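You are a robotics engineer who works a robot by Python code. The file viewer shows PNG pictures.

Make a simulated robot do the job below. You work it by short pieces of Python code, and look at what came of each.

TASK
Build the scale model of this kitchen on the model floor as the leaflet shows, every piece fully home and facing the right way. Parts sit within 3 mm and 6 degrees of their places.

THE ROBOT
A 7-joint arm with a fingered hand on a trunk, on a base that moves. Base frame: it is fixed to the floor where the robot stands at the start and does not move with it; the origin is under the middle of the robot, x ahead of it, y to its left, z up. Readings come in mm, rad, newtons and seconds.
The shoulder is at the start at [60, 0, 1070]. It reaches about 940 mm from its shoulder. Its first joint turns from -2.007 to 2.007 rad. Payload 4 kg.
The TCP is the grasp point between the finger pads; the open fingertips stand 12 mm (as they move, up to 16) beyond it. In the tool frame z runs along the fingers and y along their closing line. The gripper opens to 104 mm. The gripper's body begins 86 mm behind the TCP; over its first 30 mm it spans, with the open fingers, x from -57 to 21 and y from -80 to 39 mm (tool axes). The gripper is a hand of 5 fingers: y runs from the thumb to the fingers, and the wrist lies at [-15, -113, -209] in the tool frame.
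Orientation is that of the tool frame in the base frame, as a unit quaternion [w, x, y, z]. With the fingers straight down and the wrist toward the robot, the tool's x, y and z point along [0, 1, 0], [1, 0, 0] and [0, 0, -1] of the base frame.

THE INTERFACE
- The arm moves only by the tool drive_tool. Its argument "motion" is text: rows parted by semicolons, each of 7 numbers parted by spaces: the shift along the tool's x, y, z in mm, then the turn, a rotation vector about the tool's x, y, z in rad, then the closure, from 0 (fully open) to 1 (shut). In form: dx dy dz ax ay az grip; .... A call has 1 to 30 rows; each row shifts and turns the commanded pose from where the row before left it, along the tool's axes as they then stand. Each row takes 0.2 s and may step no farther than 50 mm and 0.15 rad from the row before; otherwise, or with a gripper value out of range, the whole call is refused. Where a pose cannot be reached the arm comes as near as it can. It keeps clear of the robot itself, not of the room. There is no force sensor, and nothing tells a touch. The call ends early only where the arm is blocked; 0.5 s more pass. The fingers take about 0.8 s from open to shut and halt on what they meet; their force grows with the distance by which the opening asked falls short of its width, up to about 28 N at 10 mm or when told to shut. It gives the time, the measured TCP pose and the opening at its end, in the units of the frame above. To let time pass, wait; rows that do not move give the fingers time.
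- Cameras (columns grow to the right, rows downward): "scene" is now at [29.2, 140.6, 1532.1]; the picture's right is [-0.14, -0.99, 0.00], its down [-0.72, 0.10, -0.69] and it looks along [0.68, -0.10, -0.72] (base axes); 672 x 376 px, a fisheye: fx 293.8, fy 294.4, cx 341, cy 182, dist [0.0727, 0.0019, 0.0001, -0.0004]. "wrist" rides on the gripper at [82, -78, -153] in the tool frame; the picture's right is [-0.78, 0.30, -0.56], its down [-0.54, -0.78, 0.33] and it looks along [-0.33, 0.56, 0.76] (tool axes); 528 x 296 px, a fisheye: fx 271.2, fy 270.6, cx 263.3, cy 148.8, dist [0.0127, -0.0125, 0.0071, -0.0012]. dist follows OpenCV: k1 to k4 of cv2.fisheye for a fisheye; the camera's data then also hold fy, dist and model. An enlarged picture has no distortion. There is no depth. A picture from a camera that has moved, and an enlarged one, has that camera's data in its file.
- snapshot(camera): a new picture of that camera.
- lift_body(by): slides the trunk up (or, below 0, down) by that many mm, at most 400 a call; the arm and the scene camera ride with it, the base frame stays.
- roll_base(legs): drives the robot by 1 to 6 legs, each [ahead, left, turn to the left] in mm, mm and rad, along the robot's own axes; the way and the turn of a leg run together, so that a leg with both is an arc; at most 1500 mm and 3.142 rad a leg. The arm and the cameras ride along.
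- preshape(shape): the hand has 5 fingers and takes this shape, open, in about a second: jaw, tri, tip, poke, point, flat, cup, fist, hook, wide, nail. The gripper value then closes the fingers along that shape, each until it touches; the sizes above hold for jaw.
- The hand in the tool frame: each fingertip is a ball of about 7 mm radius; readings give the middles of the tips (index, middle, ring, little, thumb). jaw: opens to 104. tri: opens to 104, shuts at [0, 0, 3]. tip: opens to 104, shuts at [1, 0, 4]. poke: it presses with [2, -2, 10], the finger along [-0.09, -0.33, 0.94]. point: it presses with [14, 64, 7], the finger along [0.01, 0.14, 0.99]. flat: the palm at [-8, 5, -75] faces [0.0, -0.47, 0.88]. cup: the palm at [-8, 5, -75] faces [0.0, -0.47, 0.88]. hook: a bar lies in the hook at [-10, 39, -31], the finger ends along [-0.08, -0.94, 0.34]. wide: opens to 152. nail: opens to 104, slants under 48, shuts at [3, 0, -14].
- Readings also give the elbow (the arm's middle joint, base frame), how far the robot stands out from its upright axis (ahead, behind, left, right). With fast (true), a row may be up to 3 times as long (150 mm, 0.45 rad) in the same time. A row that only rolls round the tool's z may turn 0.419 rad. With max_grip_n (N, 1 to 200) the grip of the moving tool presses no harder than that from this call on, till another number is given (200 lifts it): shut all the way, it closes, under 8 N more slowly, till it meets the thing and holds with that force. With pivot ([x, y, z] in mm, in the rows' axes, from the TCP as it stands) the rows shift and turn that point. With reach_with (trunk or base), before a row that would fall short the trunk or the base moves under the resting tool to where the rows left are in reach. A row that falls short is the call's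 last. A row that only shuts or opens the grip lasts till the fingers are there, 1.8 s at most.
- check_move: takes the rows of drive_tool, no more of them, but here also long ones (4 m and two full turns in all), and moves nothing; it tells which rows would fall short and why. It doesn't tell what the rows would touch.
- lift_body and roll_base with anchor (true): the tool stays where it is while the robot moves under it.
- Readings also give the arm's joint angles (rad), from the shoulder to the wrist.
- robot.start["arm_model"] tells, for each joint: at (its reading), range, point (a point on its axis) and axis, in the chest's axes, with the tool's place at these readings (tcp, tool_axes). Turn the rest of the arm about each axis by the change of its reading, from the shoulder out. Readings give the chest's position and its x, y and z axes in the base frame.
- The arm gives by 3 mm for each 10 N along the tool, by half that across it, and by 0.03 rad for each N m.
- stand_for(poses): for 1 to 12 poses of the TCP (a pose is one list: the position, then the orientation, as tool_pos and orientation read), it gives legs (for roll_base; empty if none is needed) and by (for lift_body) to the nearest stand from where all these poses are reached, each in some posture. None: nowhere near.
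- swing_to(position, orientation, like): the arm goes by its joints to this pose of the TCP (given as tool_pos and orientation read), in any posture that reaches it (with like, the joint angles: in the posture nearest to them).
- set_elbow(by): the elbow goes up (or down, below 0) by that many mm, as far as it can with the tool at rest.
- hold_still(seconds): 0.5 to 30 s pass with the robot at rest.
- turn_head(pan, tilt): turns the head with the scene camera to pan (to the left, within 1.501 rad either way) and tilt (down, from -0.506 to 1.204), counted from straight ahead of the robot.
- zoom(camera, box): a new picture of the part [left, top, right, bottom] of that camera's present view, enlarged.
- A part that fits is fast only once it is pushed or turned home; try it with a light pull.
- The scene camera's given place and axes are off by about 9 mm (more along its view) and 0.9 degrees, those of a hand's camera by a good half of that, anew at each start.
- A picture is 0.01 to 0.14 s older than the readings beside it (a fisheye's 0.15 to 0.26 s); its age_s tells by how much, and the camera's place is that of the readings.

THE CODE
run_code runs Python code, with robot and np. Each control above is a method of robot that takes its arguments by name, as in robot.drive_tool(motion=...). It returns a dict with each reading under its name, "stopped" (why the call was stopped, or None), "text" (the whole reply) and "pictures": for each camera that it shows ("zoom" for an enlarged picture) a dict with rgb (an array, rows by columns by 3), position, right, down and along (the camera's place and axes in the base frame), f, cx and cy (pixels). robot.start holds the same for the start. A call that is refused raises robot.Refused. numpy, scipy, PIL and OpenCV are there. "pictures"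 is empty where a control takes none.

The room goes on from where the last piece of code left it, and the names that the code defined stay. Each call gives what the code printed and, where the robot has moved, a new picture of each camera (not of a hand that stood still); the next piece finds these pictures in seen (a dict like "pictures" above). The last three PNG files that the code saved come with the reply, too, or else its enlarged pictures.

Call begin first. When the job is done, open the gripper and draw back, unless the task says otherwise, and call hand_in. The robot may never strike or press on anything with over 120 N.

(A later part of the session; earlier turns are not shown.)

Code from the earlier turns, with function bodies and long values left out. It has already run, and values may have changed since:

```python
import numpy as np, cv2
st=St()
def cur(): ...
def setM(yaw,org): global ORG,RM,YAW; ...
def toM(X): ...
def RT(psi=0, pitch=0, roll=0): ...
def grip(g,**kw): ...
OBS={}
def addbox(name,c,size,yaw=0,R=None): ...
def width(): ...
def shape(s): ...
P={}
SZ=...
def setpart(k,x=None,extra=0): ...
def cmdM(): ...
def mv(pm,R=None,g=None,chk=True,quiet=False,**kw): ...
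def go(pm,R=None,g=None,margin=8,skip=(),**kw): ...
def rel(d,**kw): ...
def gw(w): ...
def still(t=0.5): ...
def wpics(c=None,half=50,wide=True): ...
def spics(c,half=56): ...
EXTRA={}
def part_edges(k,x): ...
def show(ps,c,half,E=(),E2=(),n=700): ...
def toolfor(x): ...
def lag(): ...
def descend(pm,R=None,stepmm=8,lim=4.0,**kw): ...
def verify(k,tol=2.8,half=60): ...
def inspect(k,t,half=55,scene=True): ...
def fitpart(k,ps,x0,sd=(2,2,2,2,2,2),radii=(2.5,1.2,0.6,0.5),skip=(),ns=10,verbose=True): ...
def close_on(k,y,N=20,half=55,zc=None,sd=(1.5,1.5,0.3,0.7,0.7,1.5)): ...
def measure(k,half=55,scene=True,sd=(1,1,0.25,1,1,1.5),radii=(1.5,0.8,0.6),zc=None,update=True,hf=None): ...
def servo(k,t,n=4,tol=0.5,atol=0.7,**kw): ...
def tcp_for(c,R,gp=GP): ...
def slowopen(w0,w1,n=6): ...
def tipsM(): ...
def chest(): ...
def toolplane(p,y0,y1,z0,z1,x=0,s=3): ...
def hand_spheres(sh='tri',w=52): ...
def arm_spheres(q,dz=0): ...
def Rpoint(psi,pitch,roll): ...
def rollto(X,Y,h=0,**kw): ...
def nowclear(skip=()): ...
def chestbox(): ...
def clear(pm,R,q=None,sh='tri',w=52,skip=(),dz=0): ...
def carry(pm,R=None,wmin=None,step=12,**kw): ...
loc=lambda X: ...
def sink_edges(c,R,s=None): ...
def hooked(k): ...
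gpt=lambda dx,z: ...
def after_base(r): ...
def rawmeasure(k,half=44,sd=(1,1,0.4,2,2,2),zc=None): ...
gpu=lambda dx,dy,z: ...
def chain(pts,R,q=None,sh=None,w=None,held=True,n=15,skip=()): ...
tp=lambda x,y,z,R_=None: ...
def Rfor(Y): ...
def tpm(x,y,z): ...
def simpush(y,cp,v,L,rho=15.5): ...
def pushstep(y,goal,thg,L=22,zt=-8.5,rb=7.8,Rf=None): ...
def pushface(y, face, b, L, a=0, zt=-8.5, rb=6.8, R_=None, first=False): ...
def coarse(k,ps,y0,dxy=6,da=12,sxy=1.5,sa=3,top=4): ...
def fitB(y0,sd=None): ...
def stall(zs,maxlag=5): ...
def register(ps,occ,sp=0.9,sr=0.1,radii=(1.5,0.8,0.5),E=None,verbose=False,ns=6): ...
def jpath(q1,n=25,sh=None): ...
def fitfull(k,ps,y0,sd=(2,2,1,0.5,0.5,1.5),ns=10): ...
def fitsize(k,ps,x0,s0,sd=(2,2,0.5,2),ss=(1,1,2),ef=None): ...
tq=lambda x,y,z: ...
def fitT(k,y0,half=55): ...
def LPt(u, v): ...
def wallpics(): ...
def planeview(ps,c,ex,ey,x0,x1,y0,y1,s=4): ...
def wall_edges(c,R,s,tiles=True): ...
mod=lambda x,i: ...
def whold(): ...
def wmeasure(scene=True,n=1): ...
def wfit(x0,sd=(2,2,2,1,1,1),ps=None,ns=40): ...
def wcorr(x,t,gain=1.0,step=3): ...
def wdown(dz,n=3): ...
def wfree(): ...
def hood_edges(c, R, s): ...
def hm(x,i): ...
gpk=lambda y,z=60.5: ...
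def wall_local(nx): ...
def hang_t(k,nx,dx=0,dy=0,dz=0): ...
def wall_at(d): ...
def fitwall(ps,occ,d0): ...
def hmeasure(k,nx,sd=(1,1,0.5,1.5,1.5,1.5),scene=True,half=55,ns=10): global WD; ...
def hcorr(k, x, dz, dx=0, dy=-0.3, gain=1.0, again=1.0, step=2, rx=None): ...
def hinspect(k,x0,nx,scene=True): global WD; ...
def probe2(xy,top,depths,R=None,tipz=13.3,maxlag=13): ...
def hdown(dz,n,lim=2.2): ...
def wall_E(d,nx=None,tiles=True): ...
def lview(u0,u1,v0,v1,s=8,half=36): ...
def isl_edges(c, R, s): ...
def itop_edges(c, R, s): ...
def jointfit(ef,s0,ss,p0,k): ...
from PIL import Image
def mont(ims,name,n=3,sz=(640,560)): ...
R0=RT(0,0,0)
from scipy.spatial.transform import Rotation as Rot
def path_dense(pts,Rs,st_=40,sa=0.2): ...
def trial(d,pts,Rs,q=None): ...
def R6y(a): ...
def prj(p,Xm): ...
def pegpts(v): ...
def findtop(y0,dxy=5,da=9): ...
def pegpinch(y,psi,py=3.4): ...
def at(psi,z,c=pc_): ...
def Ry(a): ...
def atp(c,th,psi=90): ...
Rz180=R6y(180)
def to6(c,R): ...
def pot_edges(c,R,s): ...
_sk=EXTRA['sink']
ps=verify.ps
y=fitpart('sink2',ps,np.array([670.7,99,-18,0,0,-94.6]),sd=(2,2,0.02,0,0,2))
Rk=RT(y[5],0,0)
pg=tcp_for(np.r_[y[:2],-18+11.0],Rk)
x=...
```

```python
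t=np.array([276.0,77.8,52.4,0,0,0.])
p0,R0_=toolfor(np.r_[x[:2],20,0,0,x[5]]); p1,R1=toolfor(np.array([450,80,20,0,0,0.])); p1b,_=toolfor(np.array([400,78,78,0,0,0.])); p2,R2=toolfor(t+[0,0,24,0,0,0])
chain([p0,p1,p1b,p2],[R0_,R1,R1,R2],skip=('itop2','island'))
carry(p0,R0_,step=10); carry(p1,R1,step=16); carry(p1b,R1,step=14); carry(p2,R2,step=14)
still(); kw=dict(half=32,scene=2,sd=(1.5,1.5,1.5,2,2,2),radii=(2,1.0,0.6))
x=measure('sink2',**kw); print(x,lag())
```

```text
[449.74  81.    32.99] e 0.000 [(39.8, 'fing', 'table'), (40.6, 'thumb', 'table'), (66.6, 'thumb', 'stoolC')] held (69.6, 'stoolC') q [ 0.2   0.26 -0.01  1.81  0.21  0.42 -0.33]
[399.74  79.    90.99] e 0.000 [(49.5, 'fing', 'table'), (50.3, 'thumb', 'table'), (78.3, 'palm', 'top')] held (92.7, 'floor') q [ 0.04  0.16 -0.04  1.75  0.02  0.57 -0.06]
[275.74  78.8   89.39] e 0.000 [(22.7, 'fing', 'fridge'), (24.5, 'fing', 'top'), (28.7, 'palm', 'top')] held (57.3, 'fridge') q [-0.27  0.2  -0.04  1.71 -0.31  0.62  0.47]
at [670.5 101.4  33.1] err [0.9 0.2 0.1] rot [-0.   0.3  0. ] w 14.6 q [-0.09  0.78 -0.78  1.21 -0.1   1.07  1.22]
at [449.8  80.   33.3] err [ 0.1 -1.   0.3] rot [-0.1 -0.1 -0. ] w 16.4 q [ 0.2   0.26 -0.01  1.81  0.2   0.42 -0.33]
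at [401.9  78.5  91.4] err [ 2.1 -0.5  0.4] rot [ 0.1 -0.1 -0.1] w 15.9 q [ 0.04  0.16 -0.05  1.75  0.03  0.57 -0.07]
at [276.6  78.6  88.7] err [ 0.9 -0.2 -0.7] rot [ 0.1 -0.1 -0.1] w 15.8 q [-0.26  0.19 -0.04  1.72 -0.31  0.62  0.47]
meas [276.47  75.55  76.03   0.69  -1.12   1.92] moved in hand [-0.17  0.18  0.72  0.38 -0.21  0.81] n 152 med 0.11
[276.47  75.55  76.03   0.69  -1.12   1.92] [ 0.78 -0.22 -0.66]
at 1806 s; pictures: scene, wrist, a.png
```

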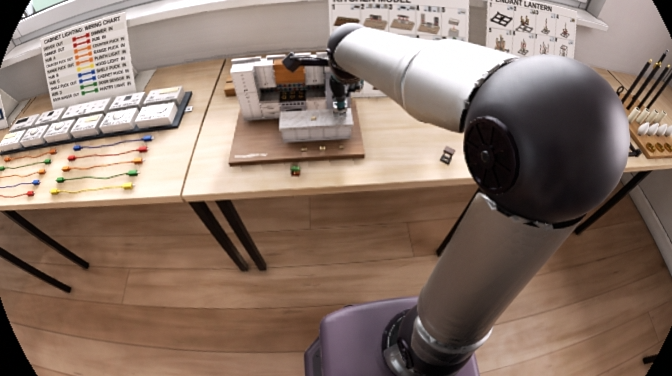

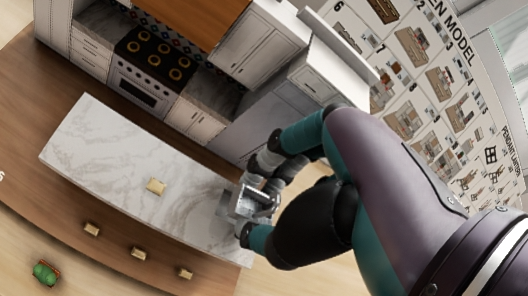

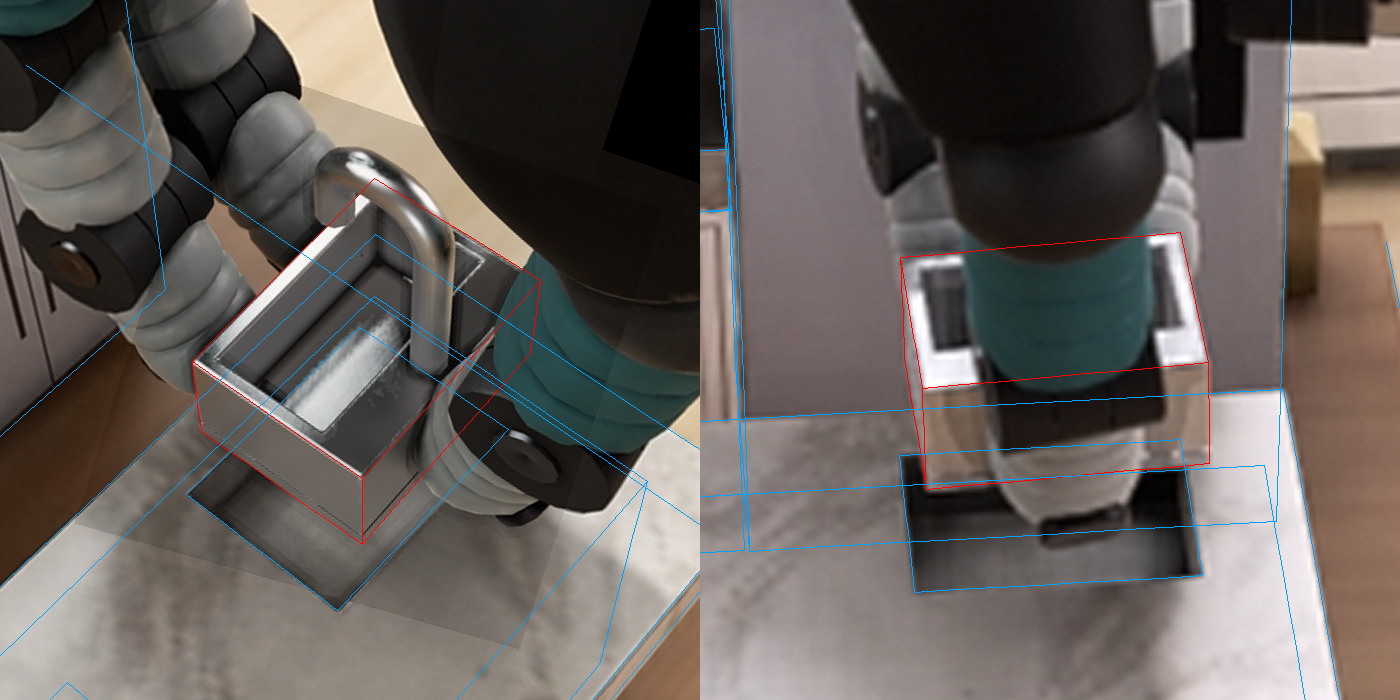

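```python
x=servo('sink2',t+[0,0,10.3,0,0,0],n=5,tol=0.35,atol=1.0,**kw); print(x-t,lag(),width())
```

```text
meas [276.42  75.02  62.6    0.95  -2.36   1.47] moved in hand [ 0.14  0.04  0.16  0.47 -1.19 -0.34] n 158 med 0.06
   err [ 0.42 -2.78 -0.1   0.95 -2.36  1.47] lag [ 0.8  -0.53  0.44]
meas [275.43  78.73  62.5   -0.73  -0.    -1.65] moved in hand [-0.34 -0.26  0.57 -0.82  0.06 -1.3 ] n 136 med 0.10
   err [-0.57  0.93 -0.2  -0.73 -0.   -1.65] lag [-0.15  0.78  0.49]
meas [276.1   78.61  63.07   1.02  -0.89  -0.24] moved in hand [ 0.38  0.4  -0.45  1.01 -0.97  0.02] n 156 med 0.11
   err [ 0.1   0.81  0.37  1.02 -0.89 -0.24] lag [0.   1.42 0.42]
meas [276.14  78.03  62.92  -0.39  -0.22   0.19] moved in hand [-0.03 -0.04 -0.19 -0.61  0.11 -0.03] n 153 med 0.07
   err [ 0.14  0.23  0.22 -0.39 -0.22  0.19] lag [ 0.36 -0.15  0.42]
[ 0.14  0.23 10.52 -0.39 -0.22  0.19] [ 0.36 -0.15  0.42] 15.8
at 1811 s; pictures: scene, wrist, a.png
```

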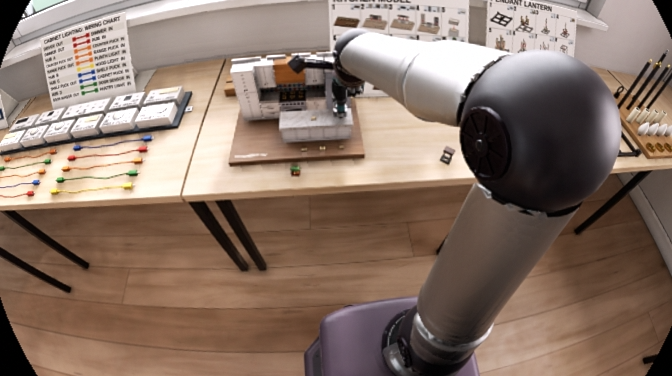

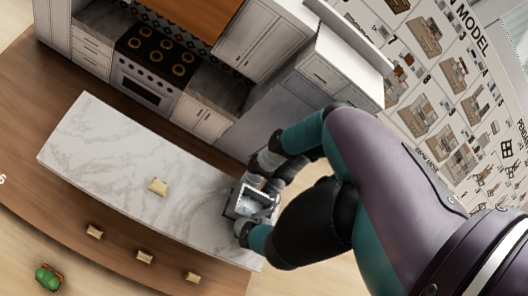

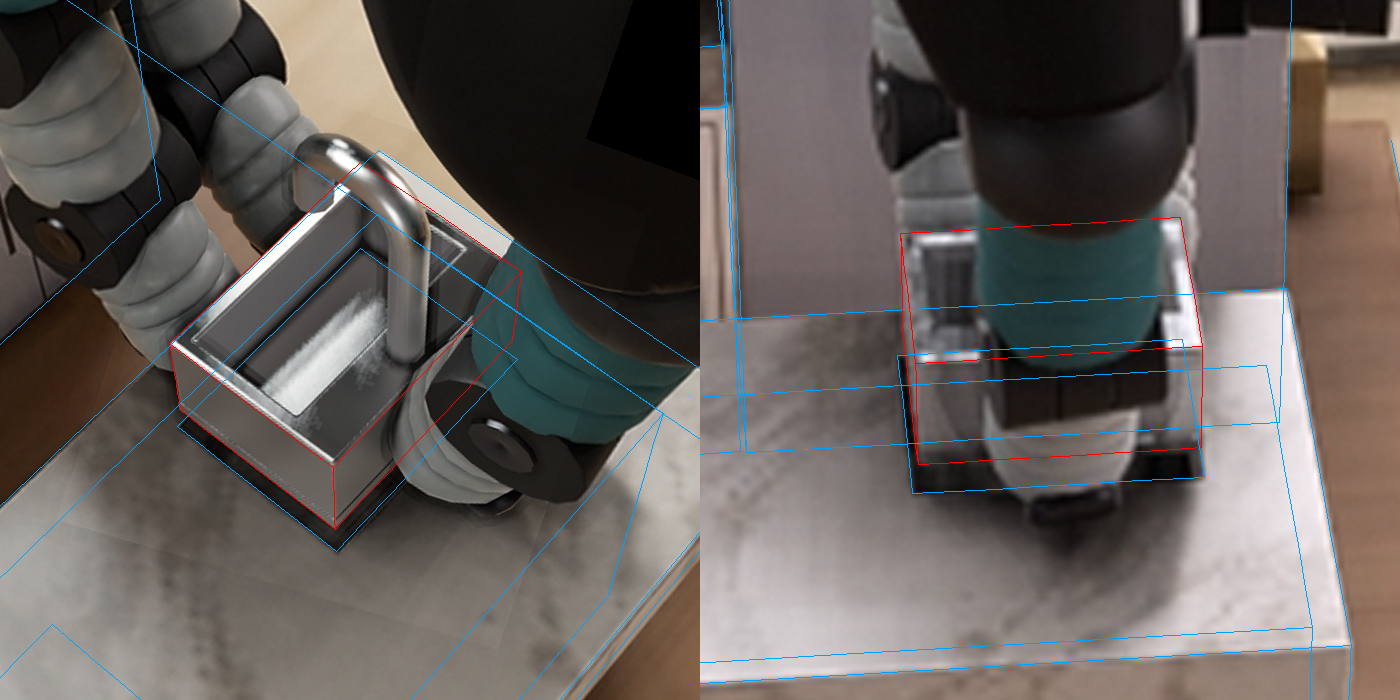

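```python
for dz in (-2,-1.5,-1.5,-1.5,-1.5):
    rel([0,0,dz],quiet=True,chk=False,step=2); still()
    x=measure('sink2',**kw); print('   ',x-t,lag(),width())
    if lag()[2]>1.4: break
```

```text
meas [276.6   77.9   61.68  -0.14  -0.04   1.66] moved in hand [ 0.32 -0.03  0.24  0.2   0.17  1.49] n 153 med 0.06
    [ 0.6   0.1   9.28 -0.14 -0.04  1.66] [ 0.09 -0.39  0.92] 15.8
meas [276.54  78.04  61.31  -0.04   0.09   1.82] moved in hand [ 0.17  0.06 -0.26  0.05  0.11  0.21] n 148 med 0.07
    [ 0.54  0.24  8.91 -0.04  0.09  1.82] [-0.1  -0.34  2.32] 15.8
at 1813 s; pictures: scene, wrist, a.png
```

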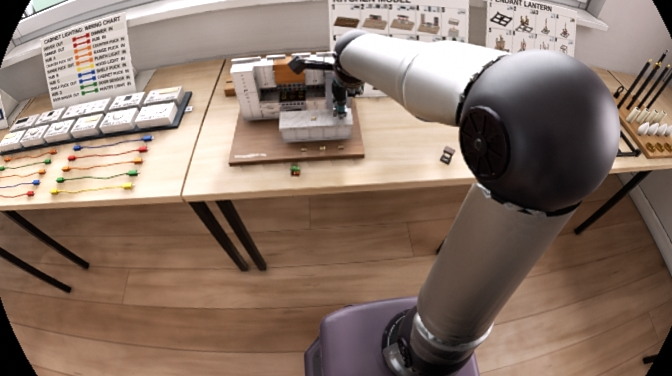

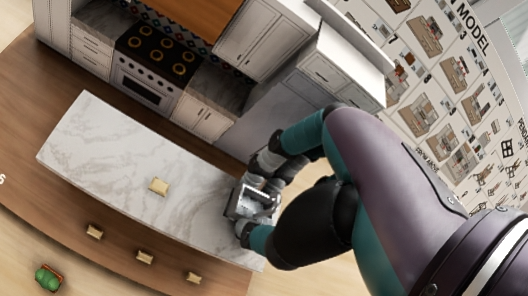

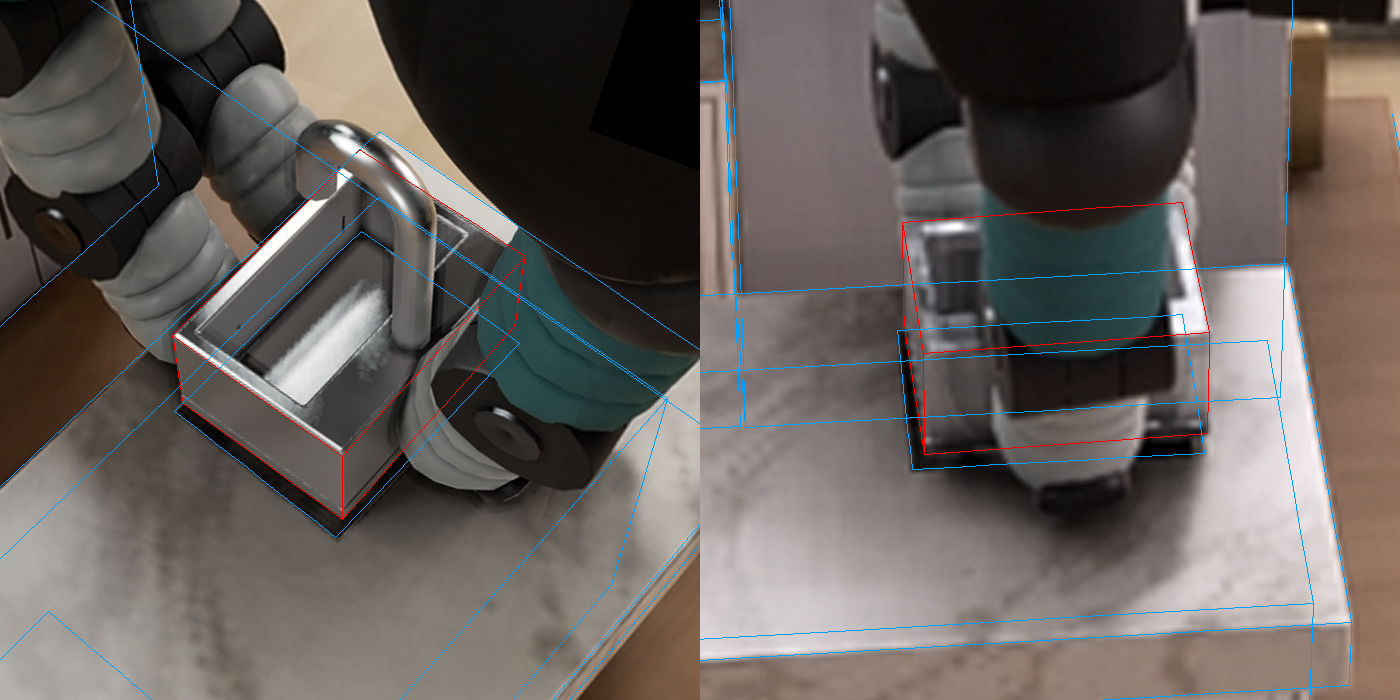

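```python
x=servo('sink2',t+[0,0,9.2,0,0,0],n=4,tol=0.35,atol=1.0,**kw); print(x-t,lag(),width())
e=x-t
if np.abs(e[:2]).max()<0.5 and abs(e[5])<1.6:
    slowopen(15,30,n=6); st.hold=None
    ps=wpics(t[:3]+[0,0,10],32,wide=False); pss=spics(t[:3]+[0,0,10],30)
    mont([Image.fromarray(ps[-1]['rgb']),Image.fromarray(pss[-1]['rgb'])],'a.png',n=2,sz=(700,700)); print('released')
```

```text
meas [275.68  77.94  61.16  -0.44   0.09   1.12] moved in hand [-0.09 -0.01 -0.17 -0.54  0.07 -0.75] n 158 med 0.11
   err [-0.32  0.14 -0.44 -0.44  0.09  1.12] lag [ 0.15  0.63 -0.17]
meas [276.02  77.51  61.9    0.42  -0.37  -0.35] moved in hand [-0.15 -0.07  0.46  0.66 -0.39 -0.09] n 158 med 0.10
   err [ 0.02 -0.29  0.3   0.42 -0.37 -0.35] lag [ 0.13  0.59 -0.43]
[ 0.02 -0.29  9.5   0.42 -0.37 -0.35] [ 0.13  0.59 -0.43] 15.8
released
at 1818 s; pictures: scene, wrist, a.png
```

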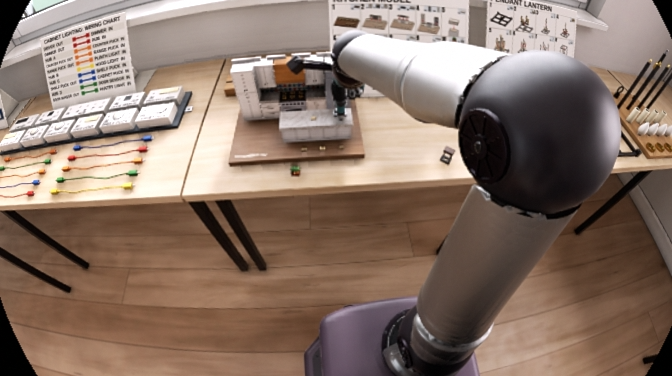

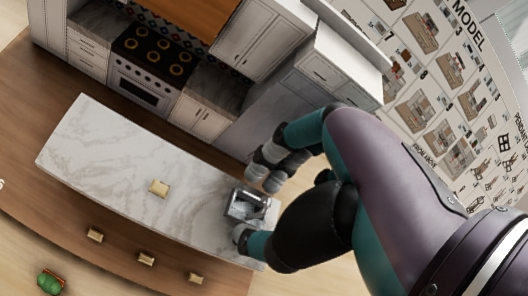

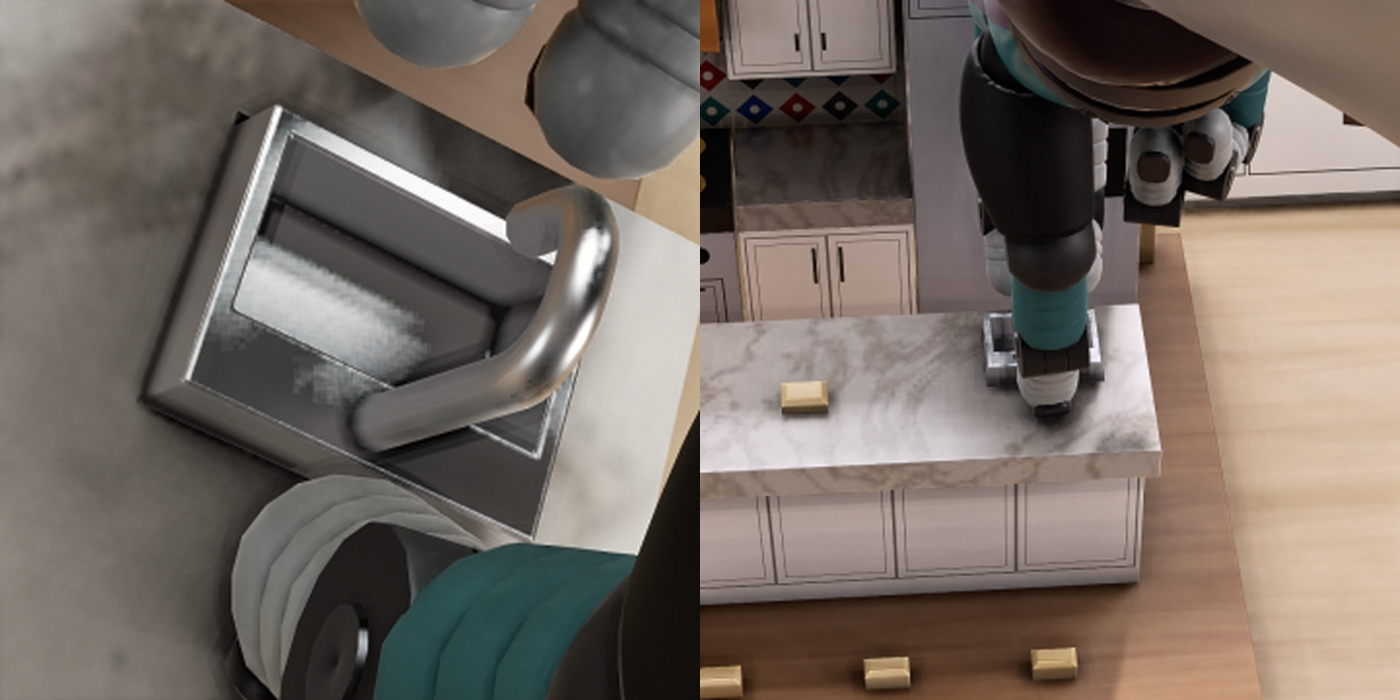

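```python
grip(gw(42)); rel([0,0,48],step=6,quiet=True); rel([25,-10,0],quiet=True); still()
_e2=EXTRA['sink2']
def sink_top(c,R):
    out=[]
    for e in _e2(c,R):
        if e[4][0]=='t': out.append(e)
        elif e[4][0]=='v':
            a,b=e[0],e[1]; out.append((a+(b-a)*0.6,b,*e[2:]))
    return out
EXTRA['sink3']=sink_top; SZ['sink3']=SZ['sink2']
x=inspect('sink3',t,half=28); print(x)
```

```text
fit sink3 [275.94  77.28  50.25  -3.34   0.49  -0.36] n 231 med 0.11 score 3.21
   off [-0.06 -0.52 -2.15 -3.34  0.49 -0.36]
[275.94  77.28  50.25  -3.34   0.49  -0.36]
at 1827 s; pictures: scene, wrist, a.png
```

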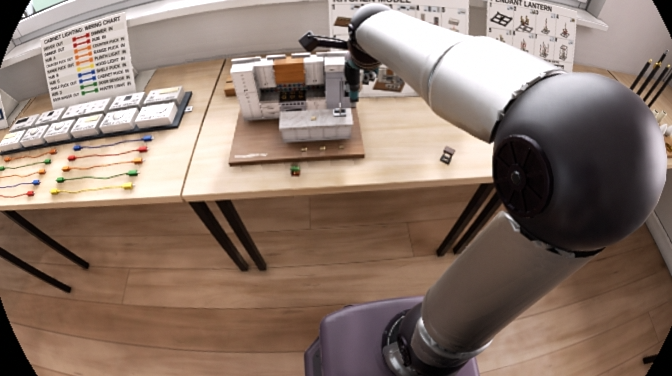

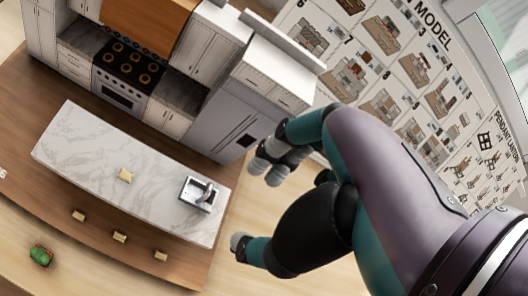

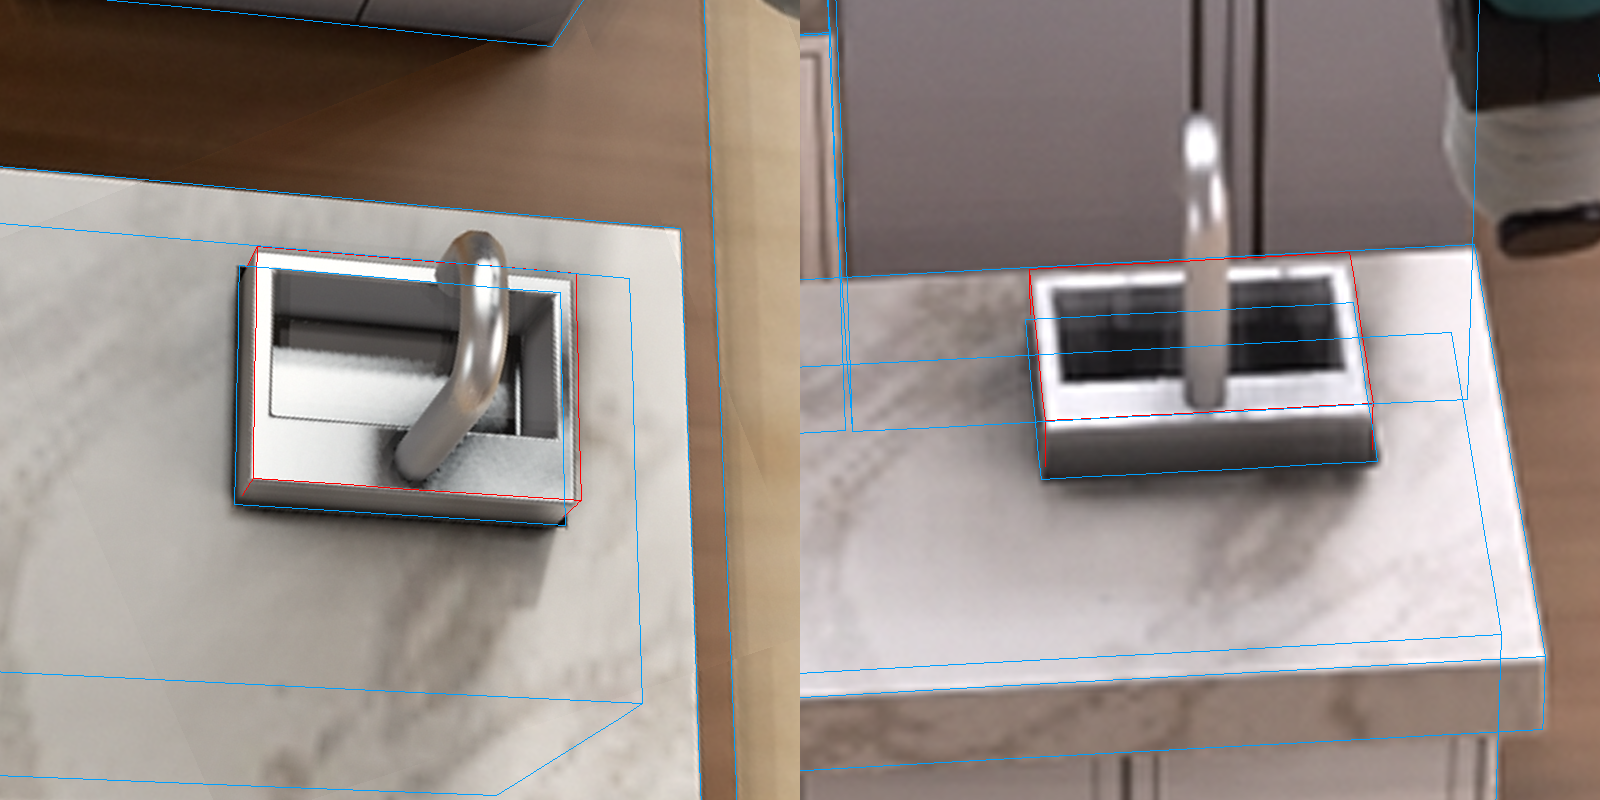

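```python
setpart('sink2',[276,77.8,52.4,0,*SZ['sink2']]); addbox('tap',[276,74,80],(6,16,26),0)
go([280,0,140],R0,quiet=True)
shape('tip'); grip(gw(28)); print(st.r['fingertips'])
Rk=RT(-6,0,0)
TP=np.array([1.0,0,3.9])
pg=tcp_for(np.array([164.2,-32.2,-18+9.9]),Rk,gp=TP); print(pg)
chain([pg+[0,0,110],pg+[0,0,40],pg],[Rk,Rk,Rk],w=28,held=False,skip=('cactus','cacplant'))
go(pg+[0,0,120],Rk,quiet=True); go(pg+[0,0,38],Rk)
y=verify('cactus',half=22,tol=4); print(y); verify.I.save('a.png')
```

```text
[[0.3, 21.4, 3.7], [-8.5, -4.3, -46.5], [-25.4, -6.6, -54.4], [-35.5, -8.0, -61.5], [0.6, -22.0, 3.4]]
[165.19 -32.3   -4.2 ]
[165.19 -32.3   35.8 ] e 0.000 [(24.1, 'fing', 'itop2'), (26.6, 'fing', 'floor'), (38.0, 'fing', 'island')] held None q [-0.49  0.13  0.16  1.95 -0.74  0.7   1.25]
[165.19 -32.3   -4.2 ] e 0.000 [(-1.2, 'fing', 'floor'), (2.6, 'fing', 'table'), (3.6, 'thumb', 'table')] held None q [-0.51  0.2   0.13  2.01 -0.86  0.61  1.4 ]
at [163.4 -31.9  33.9] err [-1.8  0.4  0.1] rot [-0.1  0.2 -0. ] w 29.5 q [-0.41  0.13  0.24  1.96 -0.75  0.69  1.27]
fit cactus [162.22 -33.55 -18.87   0.     0.    -5.37] n 61 med 0.08 score 2.20
[162.22 -33.55 -18.87   0.     0.    -5.37]
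at 1834 s; pictures: scene, wrist, a.png
```

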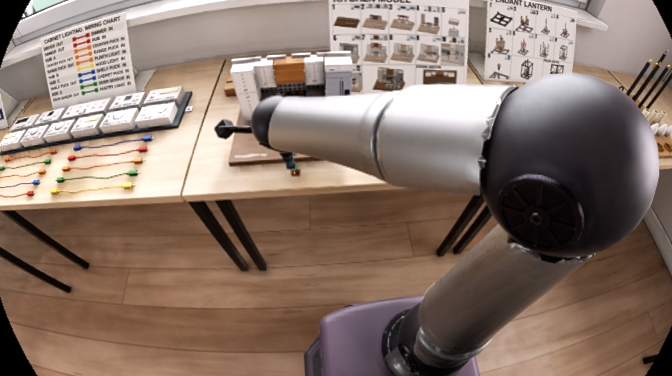

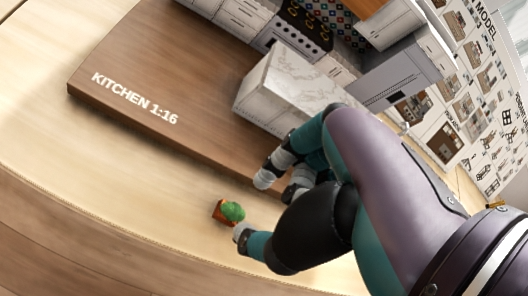

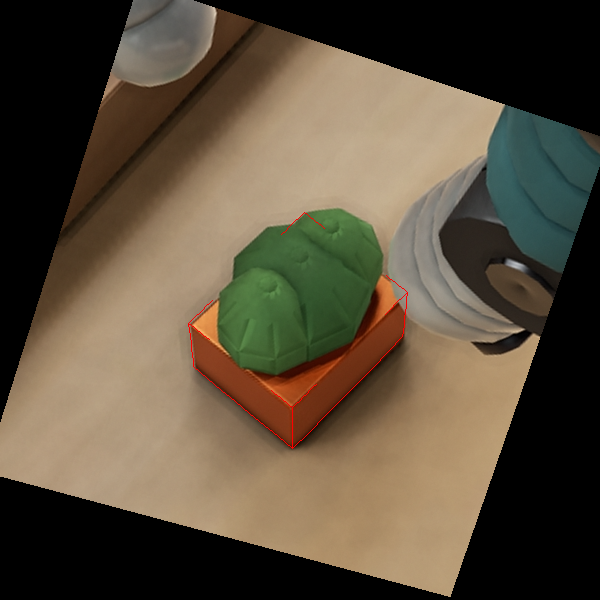

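```python
y=fitpart('cactus',verify.ps,np.array([162,-34,-18,0,0,-5.6]),sd=(2,2,0.02,0,0,2))
grip(gw(23.5)); print(width(),st.r['fingertips'])
pg=tcp_for(np.r_[y[:2],-18+9.9],Rk,gp=np.array([0.6,0,3.7])); print(pg)
l=lag(); mv(pg+[-l[0],-l[1],25],Rk,quiet=True,step=5); still(); print(toM(cur()[0])-pg)
descend(np.r_[cmdM()[:2],pg[2]+3],Rk,lim=3,stepmm=5); still(); print(toM(cur()[0])-pg)
stall([-3,-4.2,-5.2,-6],maxlag=0.9); print(toM(cur()[0])-pg,lag(),tipsM())
ps=wpics(y[:3]+[0,0,10],28,wide=False); pss=spics(y[:3]+[0,0,10],30)
mont([Image.fromarray(ps[-1]['rgb']),Image.fromarray(pss[-1]['rgb'])],'a.png',n=2,sz=(700,700))
```

```text
fit cactus [161.9  -33.79 -18.01   0.     0.    -5.37] n 61 med 0.08 score 2.13
22.3 [[0.0, 17.3, 3.9], [-8.5, -4.3, -46.5], [-25.4, -6.6, -54.4], [-35.2, -7.9, -61.6], [-0.1, -19.0, 2.5]]
[162.49 -33.85  -4.4 ]
[ 1.76 -1.   24.93]
down at [164.88 -34.81   0.43] lag [ 0.45 -0.55  1.83]
[ 2.03 -0.76  4.73]
z -3.0 meas -2.9 | z -4.2 meas -3.9 | z -5.2 meas -4.4 | z -6.0 meas -4.4 | 
[ 1.79 -0.49  0.03] [-0.15 -0.09  1.63] [[166.07 -17.13  -8.26]
 [172.54 -39.56  42.08]
 [189.15 -43.62  49.88]
 [201.24 -45.71  56.91]
 [162.37 -53.24  -6.88]]
at 1843 s; pictures: scene, wrist, a.png
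```

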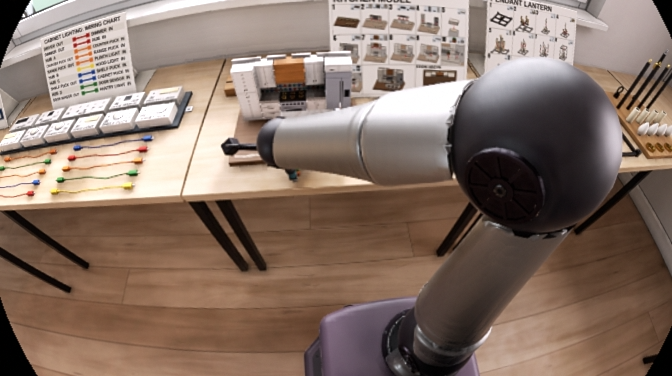

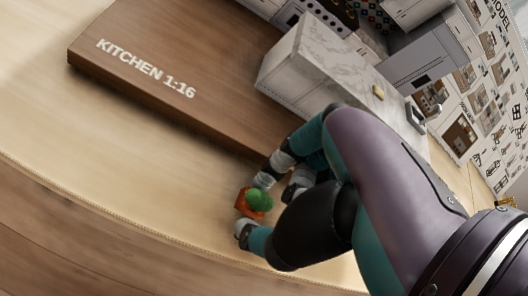

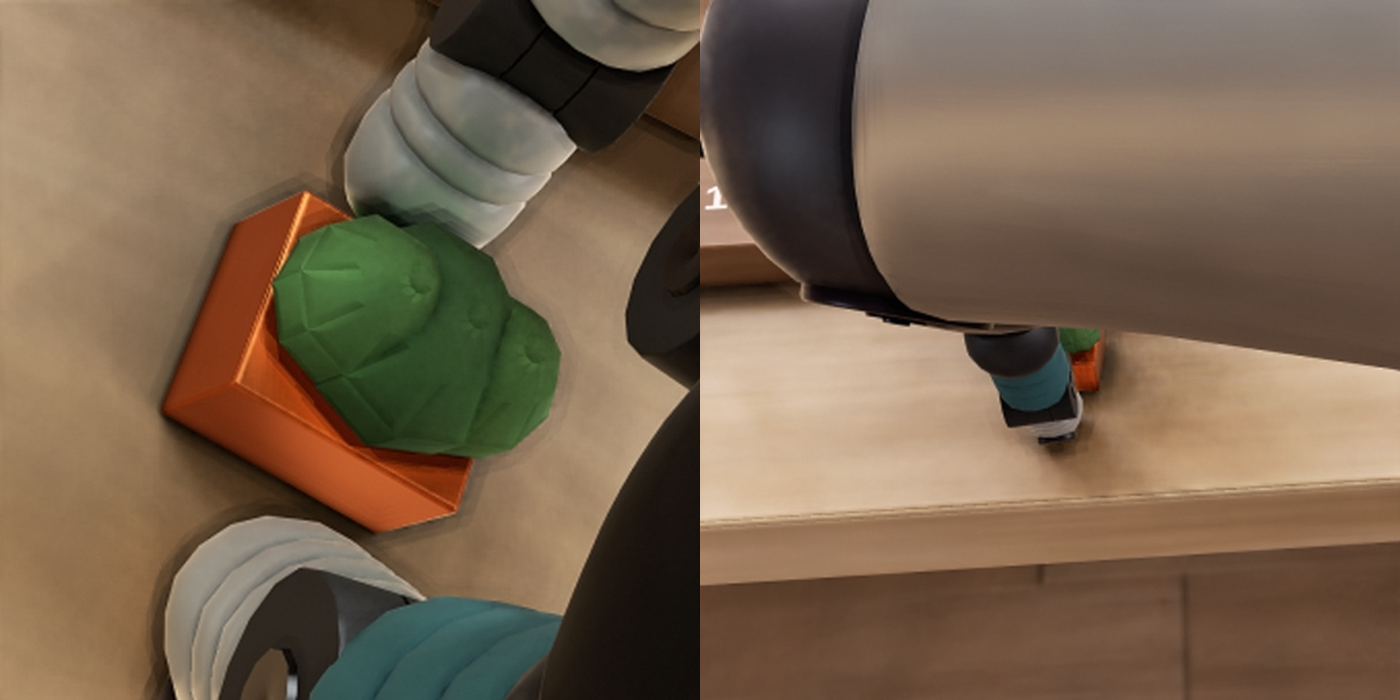

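```python
mv(np.r_[cmdM()[:2]+[-2.2,1.0],-3],Rk,quiet=True,chk=False,step=2); still()
mv(np.r_[cmdM()[:2],-5.0],Rk,quiet=True,chk=False,step=2); still(); print(tipsM()[[0,4]],lag())
x=close_on('cactus',y,N=7,half=24,sd=(1.5,1.5,0.4,2,2,3)); OBS.pop('cacplant',None); print(x,tipsM()[[0,4]])
rel([0,0,6],step=3,quiet=True); still(); print(width(),lag())
for i in range(3):
    x=rawmeasure('cactus',half=24,sd=(1,1,0.6,4,4,4)); print(x,width(),st.r['fingertips'][0],st.r['fingertips'][4]); still(4)
rawmeasure.I.save('a.png')
```

```text
[[164.64 -15.47  -8.41]
 [160.99 -52.99  -6.92]] [ 0.67 -0.83  0.53]
w 11.0 [[-0.1, 12.8, 3.7], [-8.1, -3.5, -57.2], [-24.9, -6.1, -64.3], [-36.7, -6.8, -69.0], [0.9, -12.9, 2.4]]
fit cactus [164.87 -32.61 -18.19  -0.99   0.48  -4.61] n 28 med 0.05 score 2.03
[164.87 -32.61 -18.19  -0.99   0.48  -4.61] [[163.07 -20.62  -8.27]
 [159.38 -46.08  -6.97]]
11.0 [-0.94  0.11  0.63]
fit cactus [162.94 -32.33 -13.39  -2.13   1.81  -5.87] n 39 med 0.04 score 2.19
[162.94 -32.33 -13.39  -2.13   1.81  -5.87] 11.0 [-0.1, 12.8, 3.7] [0.9, -12.9, 2.4]
fit cactus [163.04 -32.21 -13.74  -1.64   1.91  -5.81] n 37 med 0.03 score 2.26
[163.04 -32.21 -13.74  -1.64   1.91  -5.81] 11.0 [-0.1, 12.8, 3.7] [0.9, -12.9, 2.4]
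fit cactus [163.16 -32.08 -13.95  -1.6    1.85  -5.63] n 37 med 0.04 score 2.24
[163.16 -32.08 -13.95  -1.6    1.85  -5.63] 11.0 [-0.1, 12.8, 3.7] [0.9, -12.9, 2.4]
at 1860 s; pictures: scene, wrist, a.png
```

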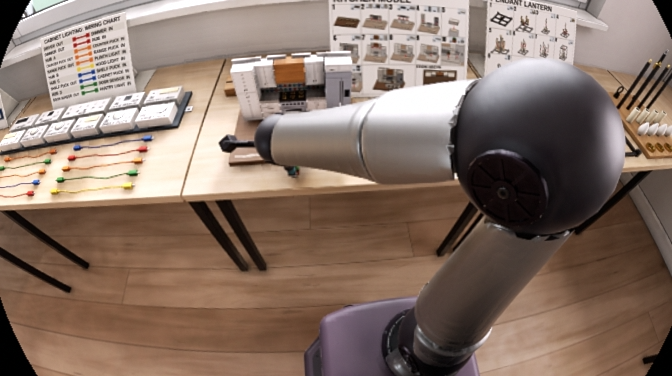

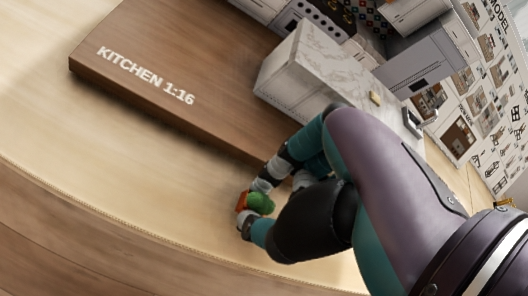

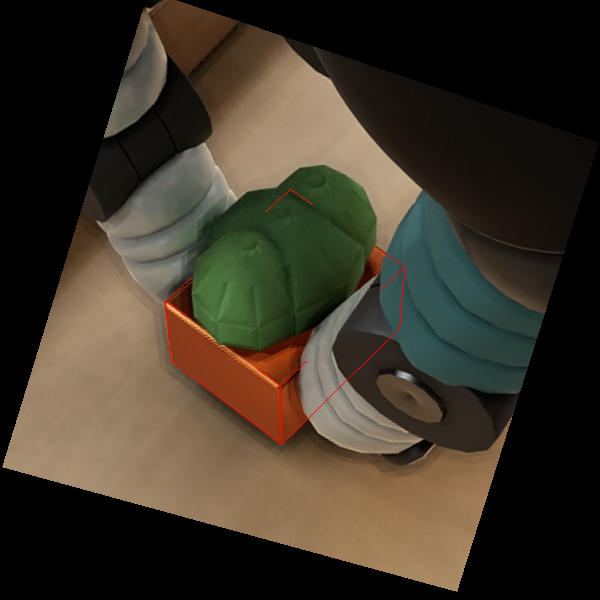

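```python
import cv2
def zpic(): return robot.zoom(camera='wrist',box=[215,170,285,240])['pictures']['zoom']['rgb']
a=zpic(); still(5); b=zpic()
ga,gb=[cv2.cvtColor(i,cv2.COLOR_RGB2GRAY) for i in (a,b)]
fl=cv2.calcOpticalFlowFarneback(ga,gb,None,0.5,3,31,5,7,1.5,0)
m=(a[...,0].astype(int)-a[...,1]>60)|(a[...,1].astype(int)-a[...,0]>20)
print(np.median(fl[m],axis=0), m.sum(), width())
mont([Image.fromarray(a),Image.fromarray(b)],'a.png',n=2,sz=(528,528))
```

```text
[-0.  0.] 42066 11.0
at 1865 s; pictures: scene, wrist, a.png
```

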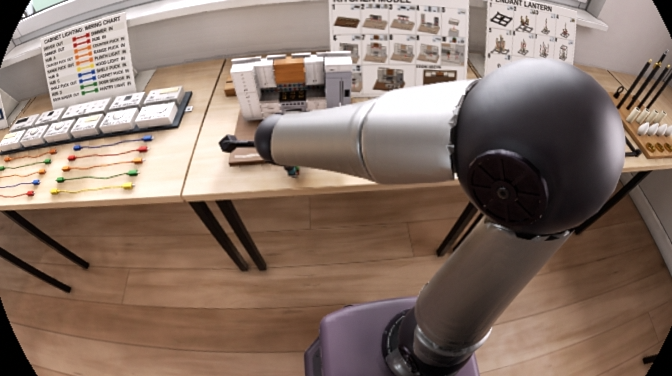

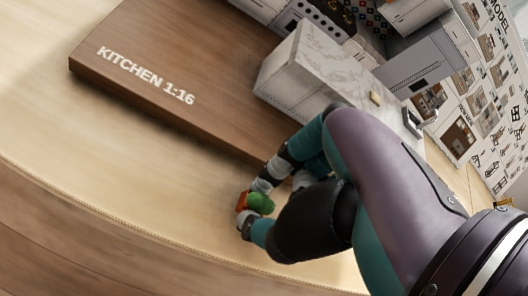

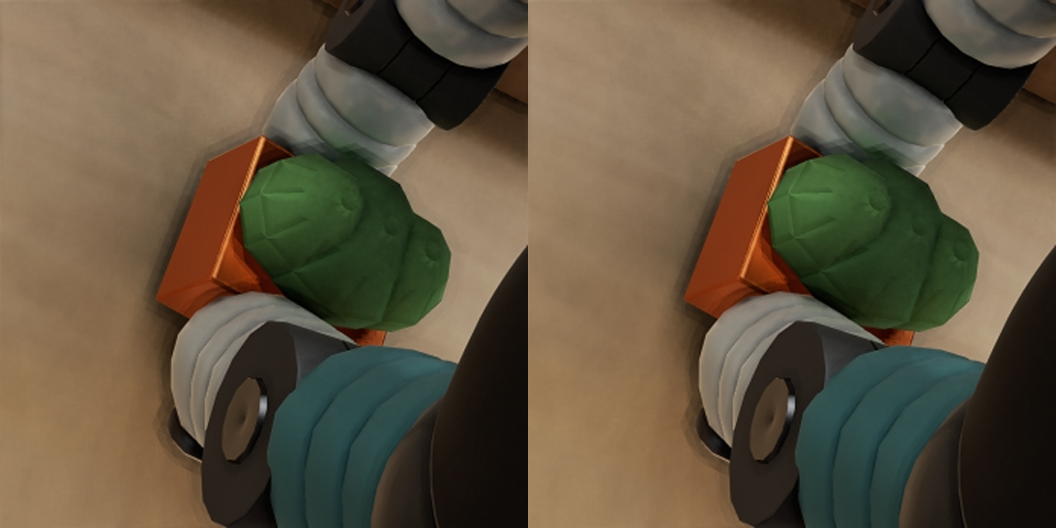

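```python
t=np.array([212.9,63.9,61.2,0,0,0.])
p0,R0_=toolfor(np.array([165,-35,80,0,0,-5.6])); p2,R2=toolfor(t+[0,0,16,0,0,0])
chain([p0,p2],[R0_,R2],skip=('island',))
carry(p0,R0_,step=12); carry(p2,R2,step=14)
still(); kw=dict(half=24,scene=2,sd=(1.5,1.5,1.5,3,3,3),radii=(2,1.0,0.6))
x=measure('cactus',**kw); print(x,lag())
```

```text
[210.2   62.82  90.35] e 0.000 [(18.2, 'fing', 'itop2'), (18.7, 'thumb', 'itop2'), (33.5, 'curl', 'tap')] held (16.0, 'itop2') q [-0.24  0.21  0.18  1.69 -0.5   0.68  0.73]
at [160.3 -36.8  92.7] err [-1.9 -1.  -0.4] rot [ 0.1  0.2 -0.1] w 11.0 q [-0.42  0.05  0.25  1.87 -0.66  0.84  1.16]
at [210.1  64.4  89.2] err [-0.1  1.6 -1.1] rot [-0.  -0.1 -0.2] w 11.0 q [-0.24  0.21  0.17  1.7  -0.5   0.68  0.74]
meas [211.55  63.72  76.46  -1.75   0.9   -2.75] moved in hand [-1.28 -1.33  2.86 -1.59 -0.1  -1.53] n 78 med 0.09
[211.55  63.72  76.46  -1.75   0.9   -2.75] [ 0.01  1.65 -1.12]
at 1870 s; pictures: scene, wrist, a.png
```

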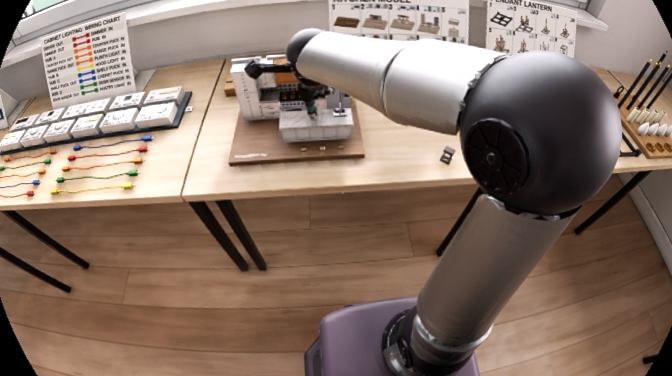

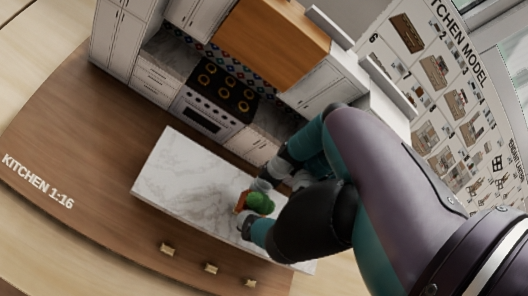

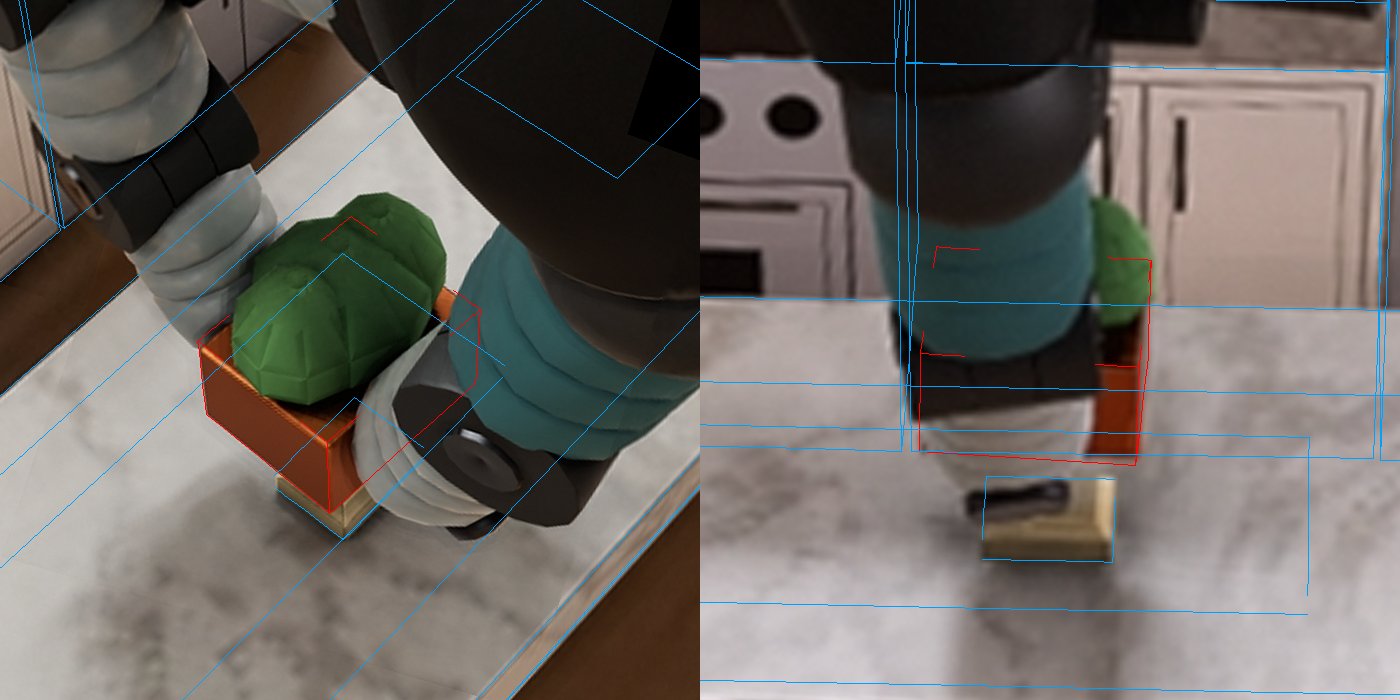

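```python
kw=dict(half=24,scene=2,sd=(1,1,1,2,2,2),radii=(1.5,0.8,0.5))
x=servo('cactus',t+[0,0,5.5,0,0,0],n=5,tol=0.4,atol=1.5,**kw); print(x-t,lag(),width())
```

```text
meas [211.62  62.05  66.16  -1.24   0.91  -2.27] moved in hand [-0.   -0.14  0.02  0.57 -0.03  0.48] n 87 med 0.10
   err [-1.28 -1.85 -0.54 -1.24  0.91 -2.27] lag [ 0.6  -0.05  1.58]
meas [212.1   64.85  66.33  -0.7   -0.11  -1.29] moved in hand [ 0.17  0.17 -0.55 -0.63 -0.28 -1.57] n 80 med 0.08
   err [-0.8   0.95 -0.37 -0.7  -0.11 -1.29] lag [-1.39  0.35  0.55]
meas [212.92  63.74  66.59  -1.57  -0.32   0.21] moved in hand [ 0.05  0.01  0.16 -1.41 -0.04  0.45] n 65 med 0.06
   err [ 0.02 -0.16 -0.11 -1.57 -0.32  0.21] lag [ 0.01  0.84 -0.  ]
meas [212.98  64.15  66.42  -1.62   0.58  -0.57] moved in hand [ 0.04 -0.02 -0.32 -1.04  0.54 -0.26] n 65 med 0.06
   err [ 0.08  0.25 -0.28 -1.62  0.58 -0.57] lag [-0.1   1.11  0.12]
meas [213.05  63.7   66.6   -0.03   0.06   0.14] moved in hand [ 0.01  0.02  0.07  0.32 -0.26  0.09] n 63 med 0.06
   err [ 0.15 -0.2  -0.1  -0.03  0.06  0.14] lag [-0.68 -0.82  0.05]
[ 0.15 -0.2   5.4  -0.03  0.06  0.14] [-0.68 -0.82  0.05] 11.0
at 1877 s; pictures: scene, wrist, a.png
```

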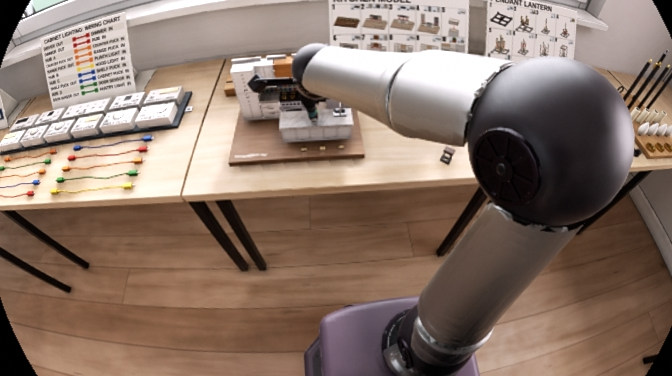

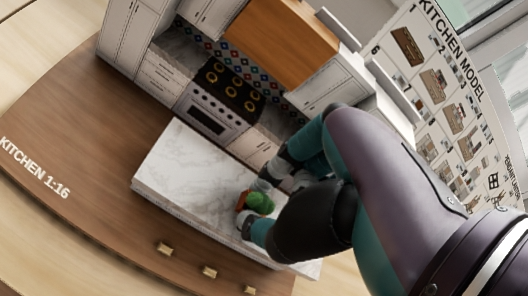

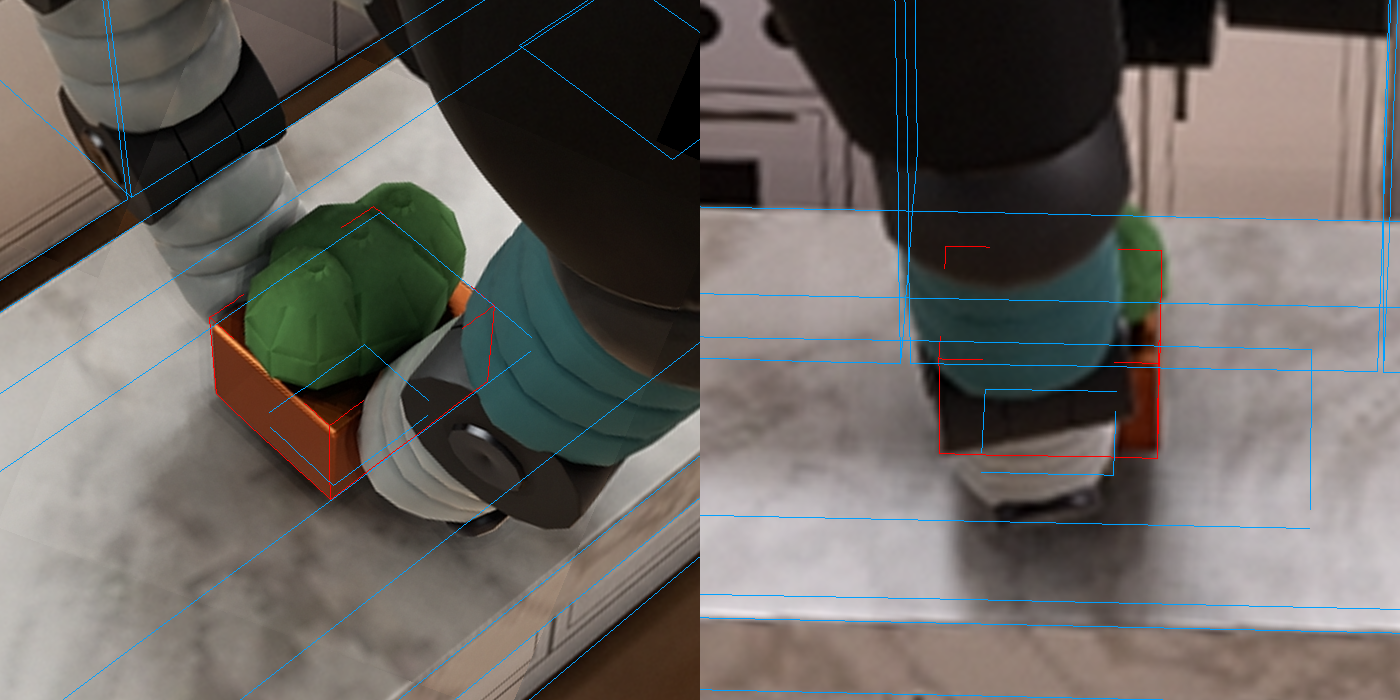

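```python
print(Rot.from_matrix(RM.T@cur()[1]@(RM.T@R0).T).as_rotvec(degrees=True), tipsM()[[0,4]])
pw=measure.pw[-1:]
x1=x.copy()
sh1=[show(pw,x[:3]+[-6,0,6],13,part_edges('cactus',x),n=800), show(pw,x[:3]+[-6,0,6],13,n=800)]
mont(sh1,'a.png',n=2,sz=(800,800))
```

```text
[ 5.08 -1.14  1.98] [[210.75  75.15  78.38]
 [210.64  49.42  77.38]]
at 1877 s; pictures: a.png
```

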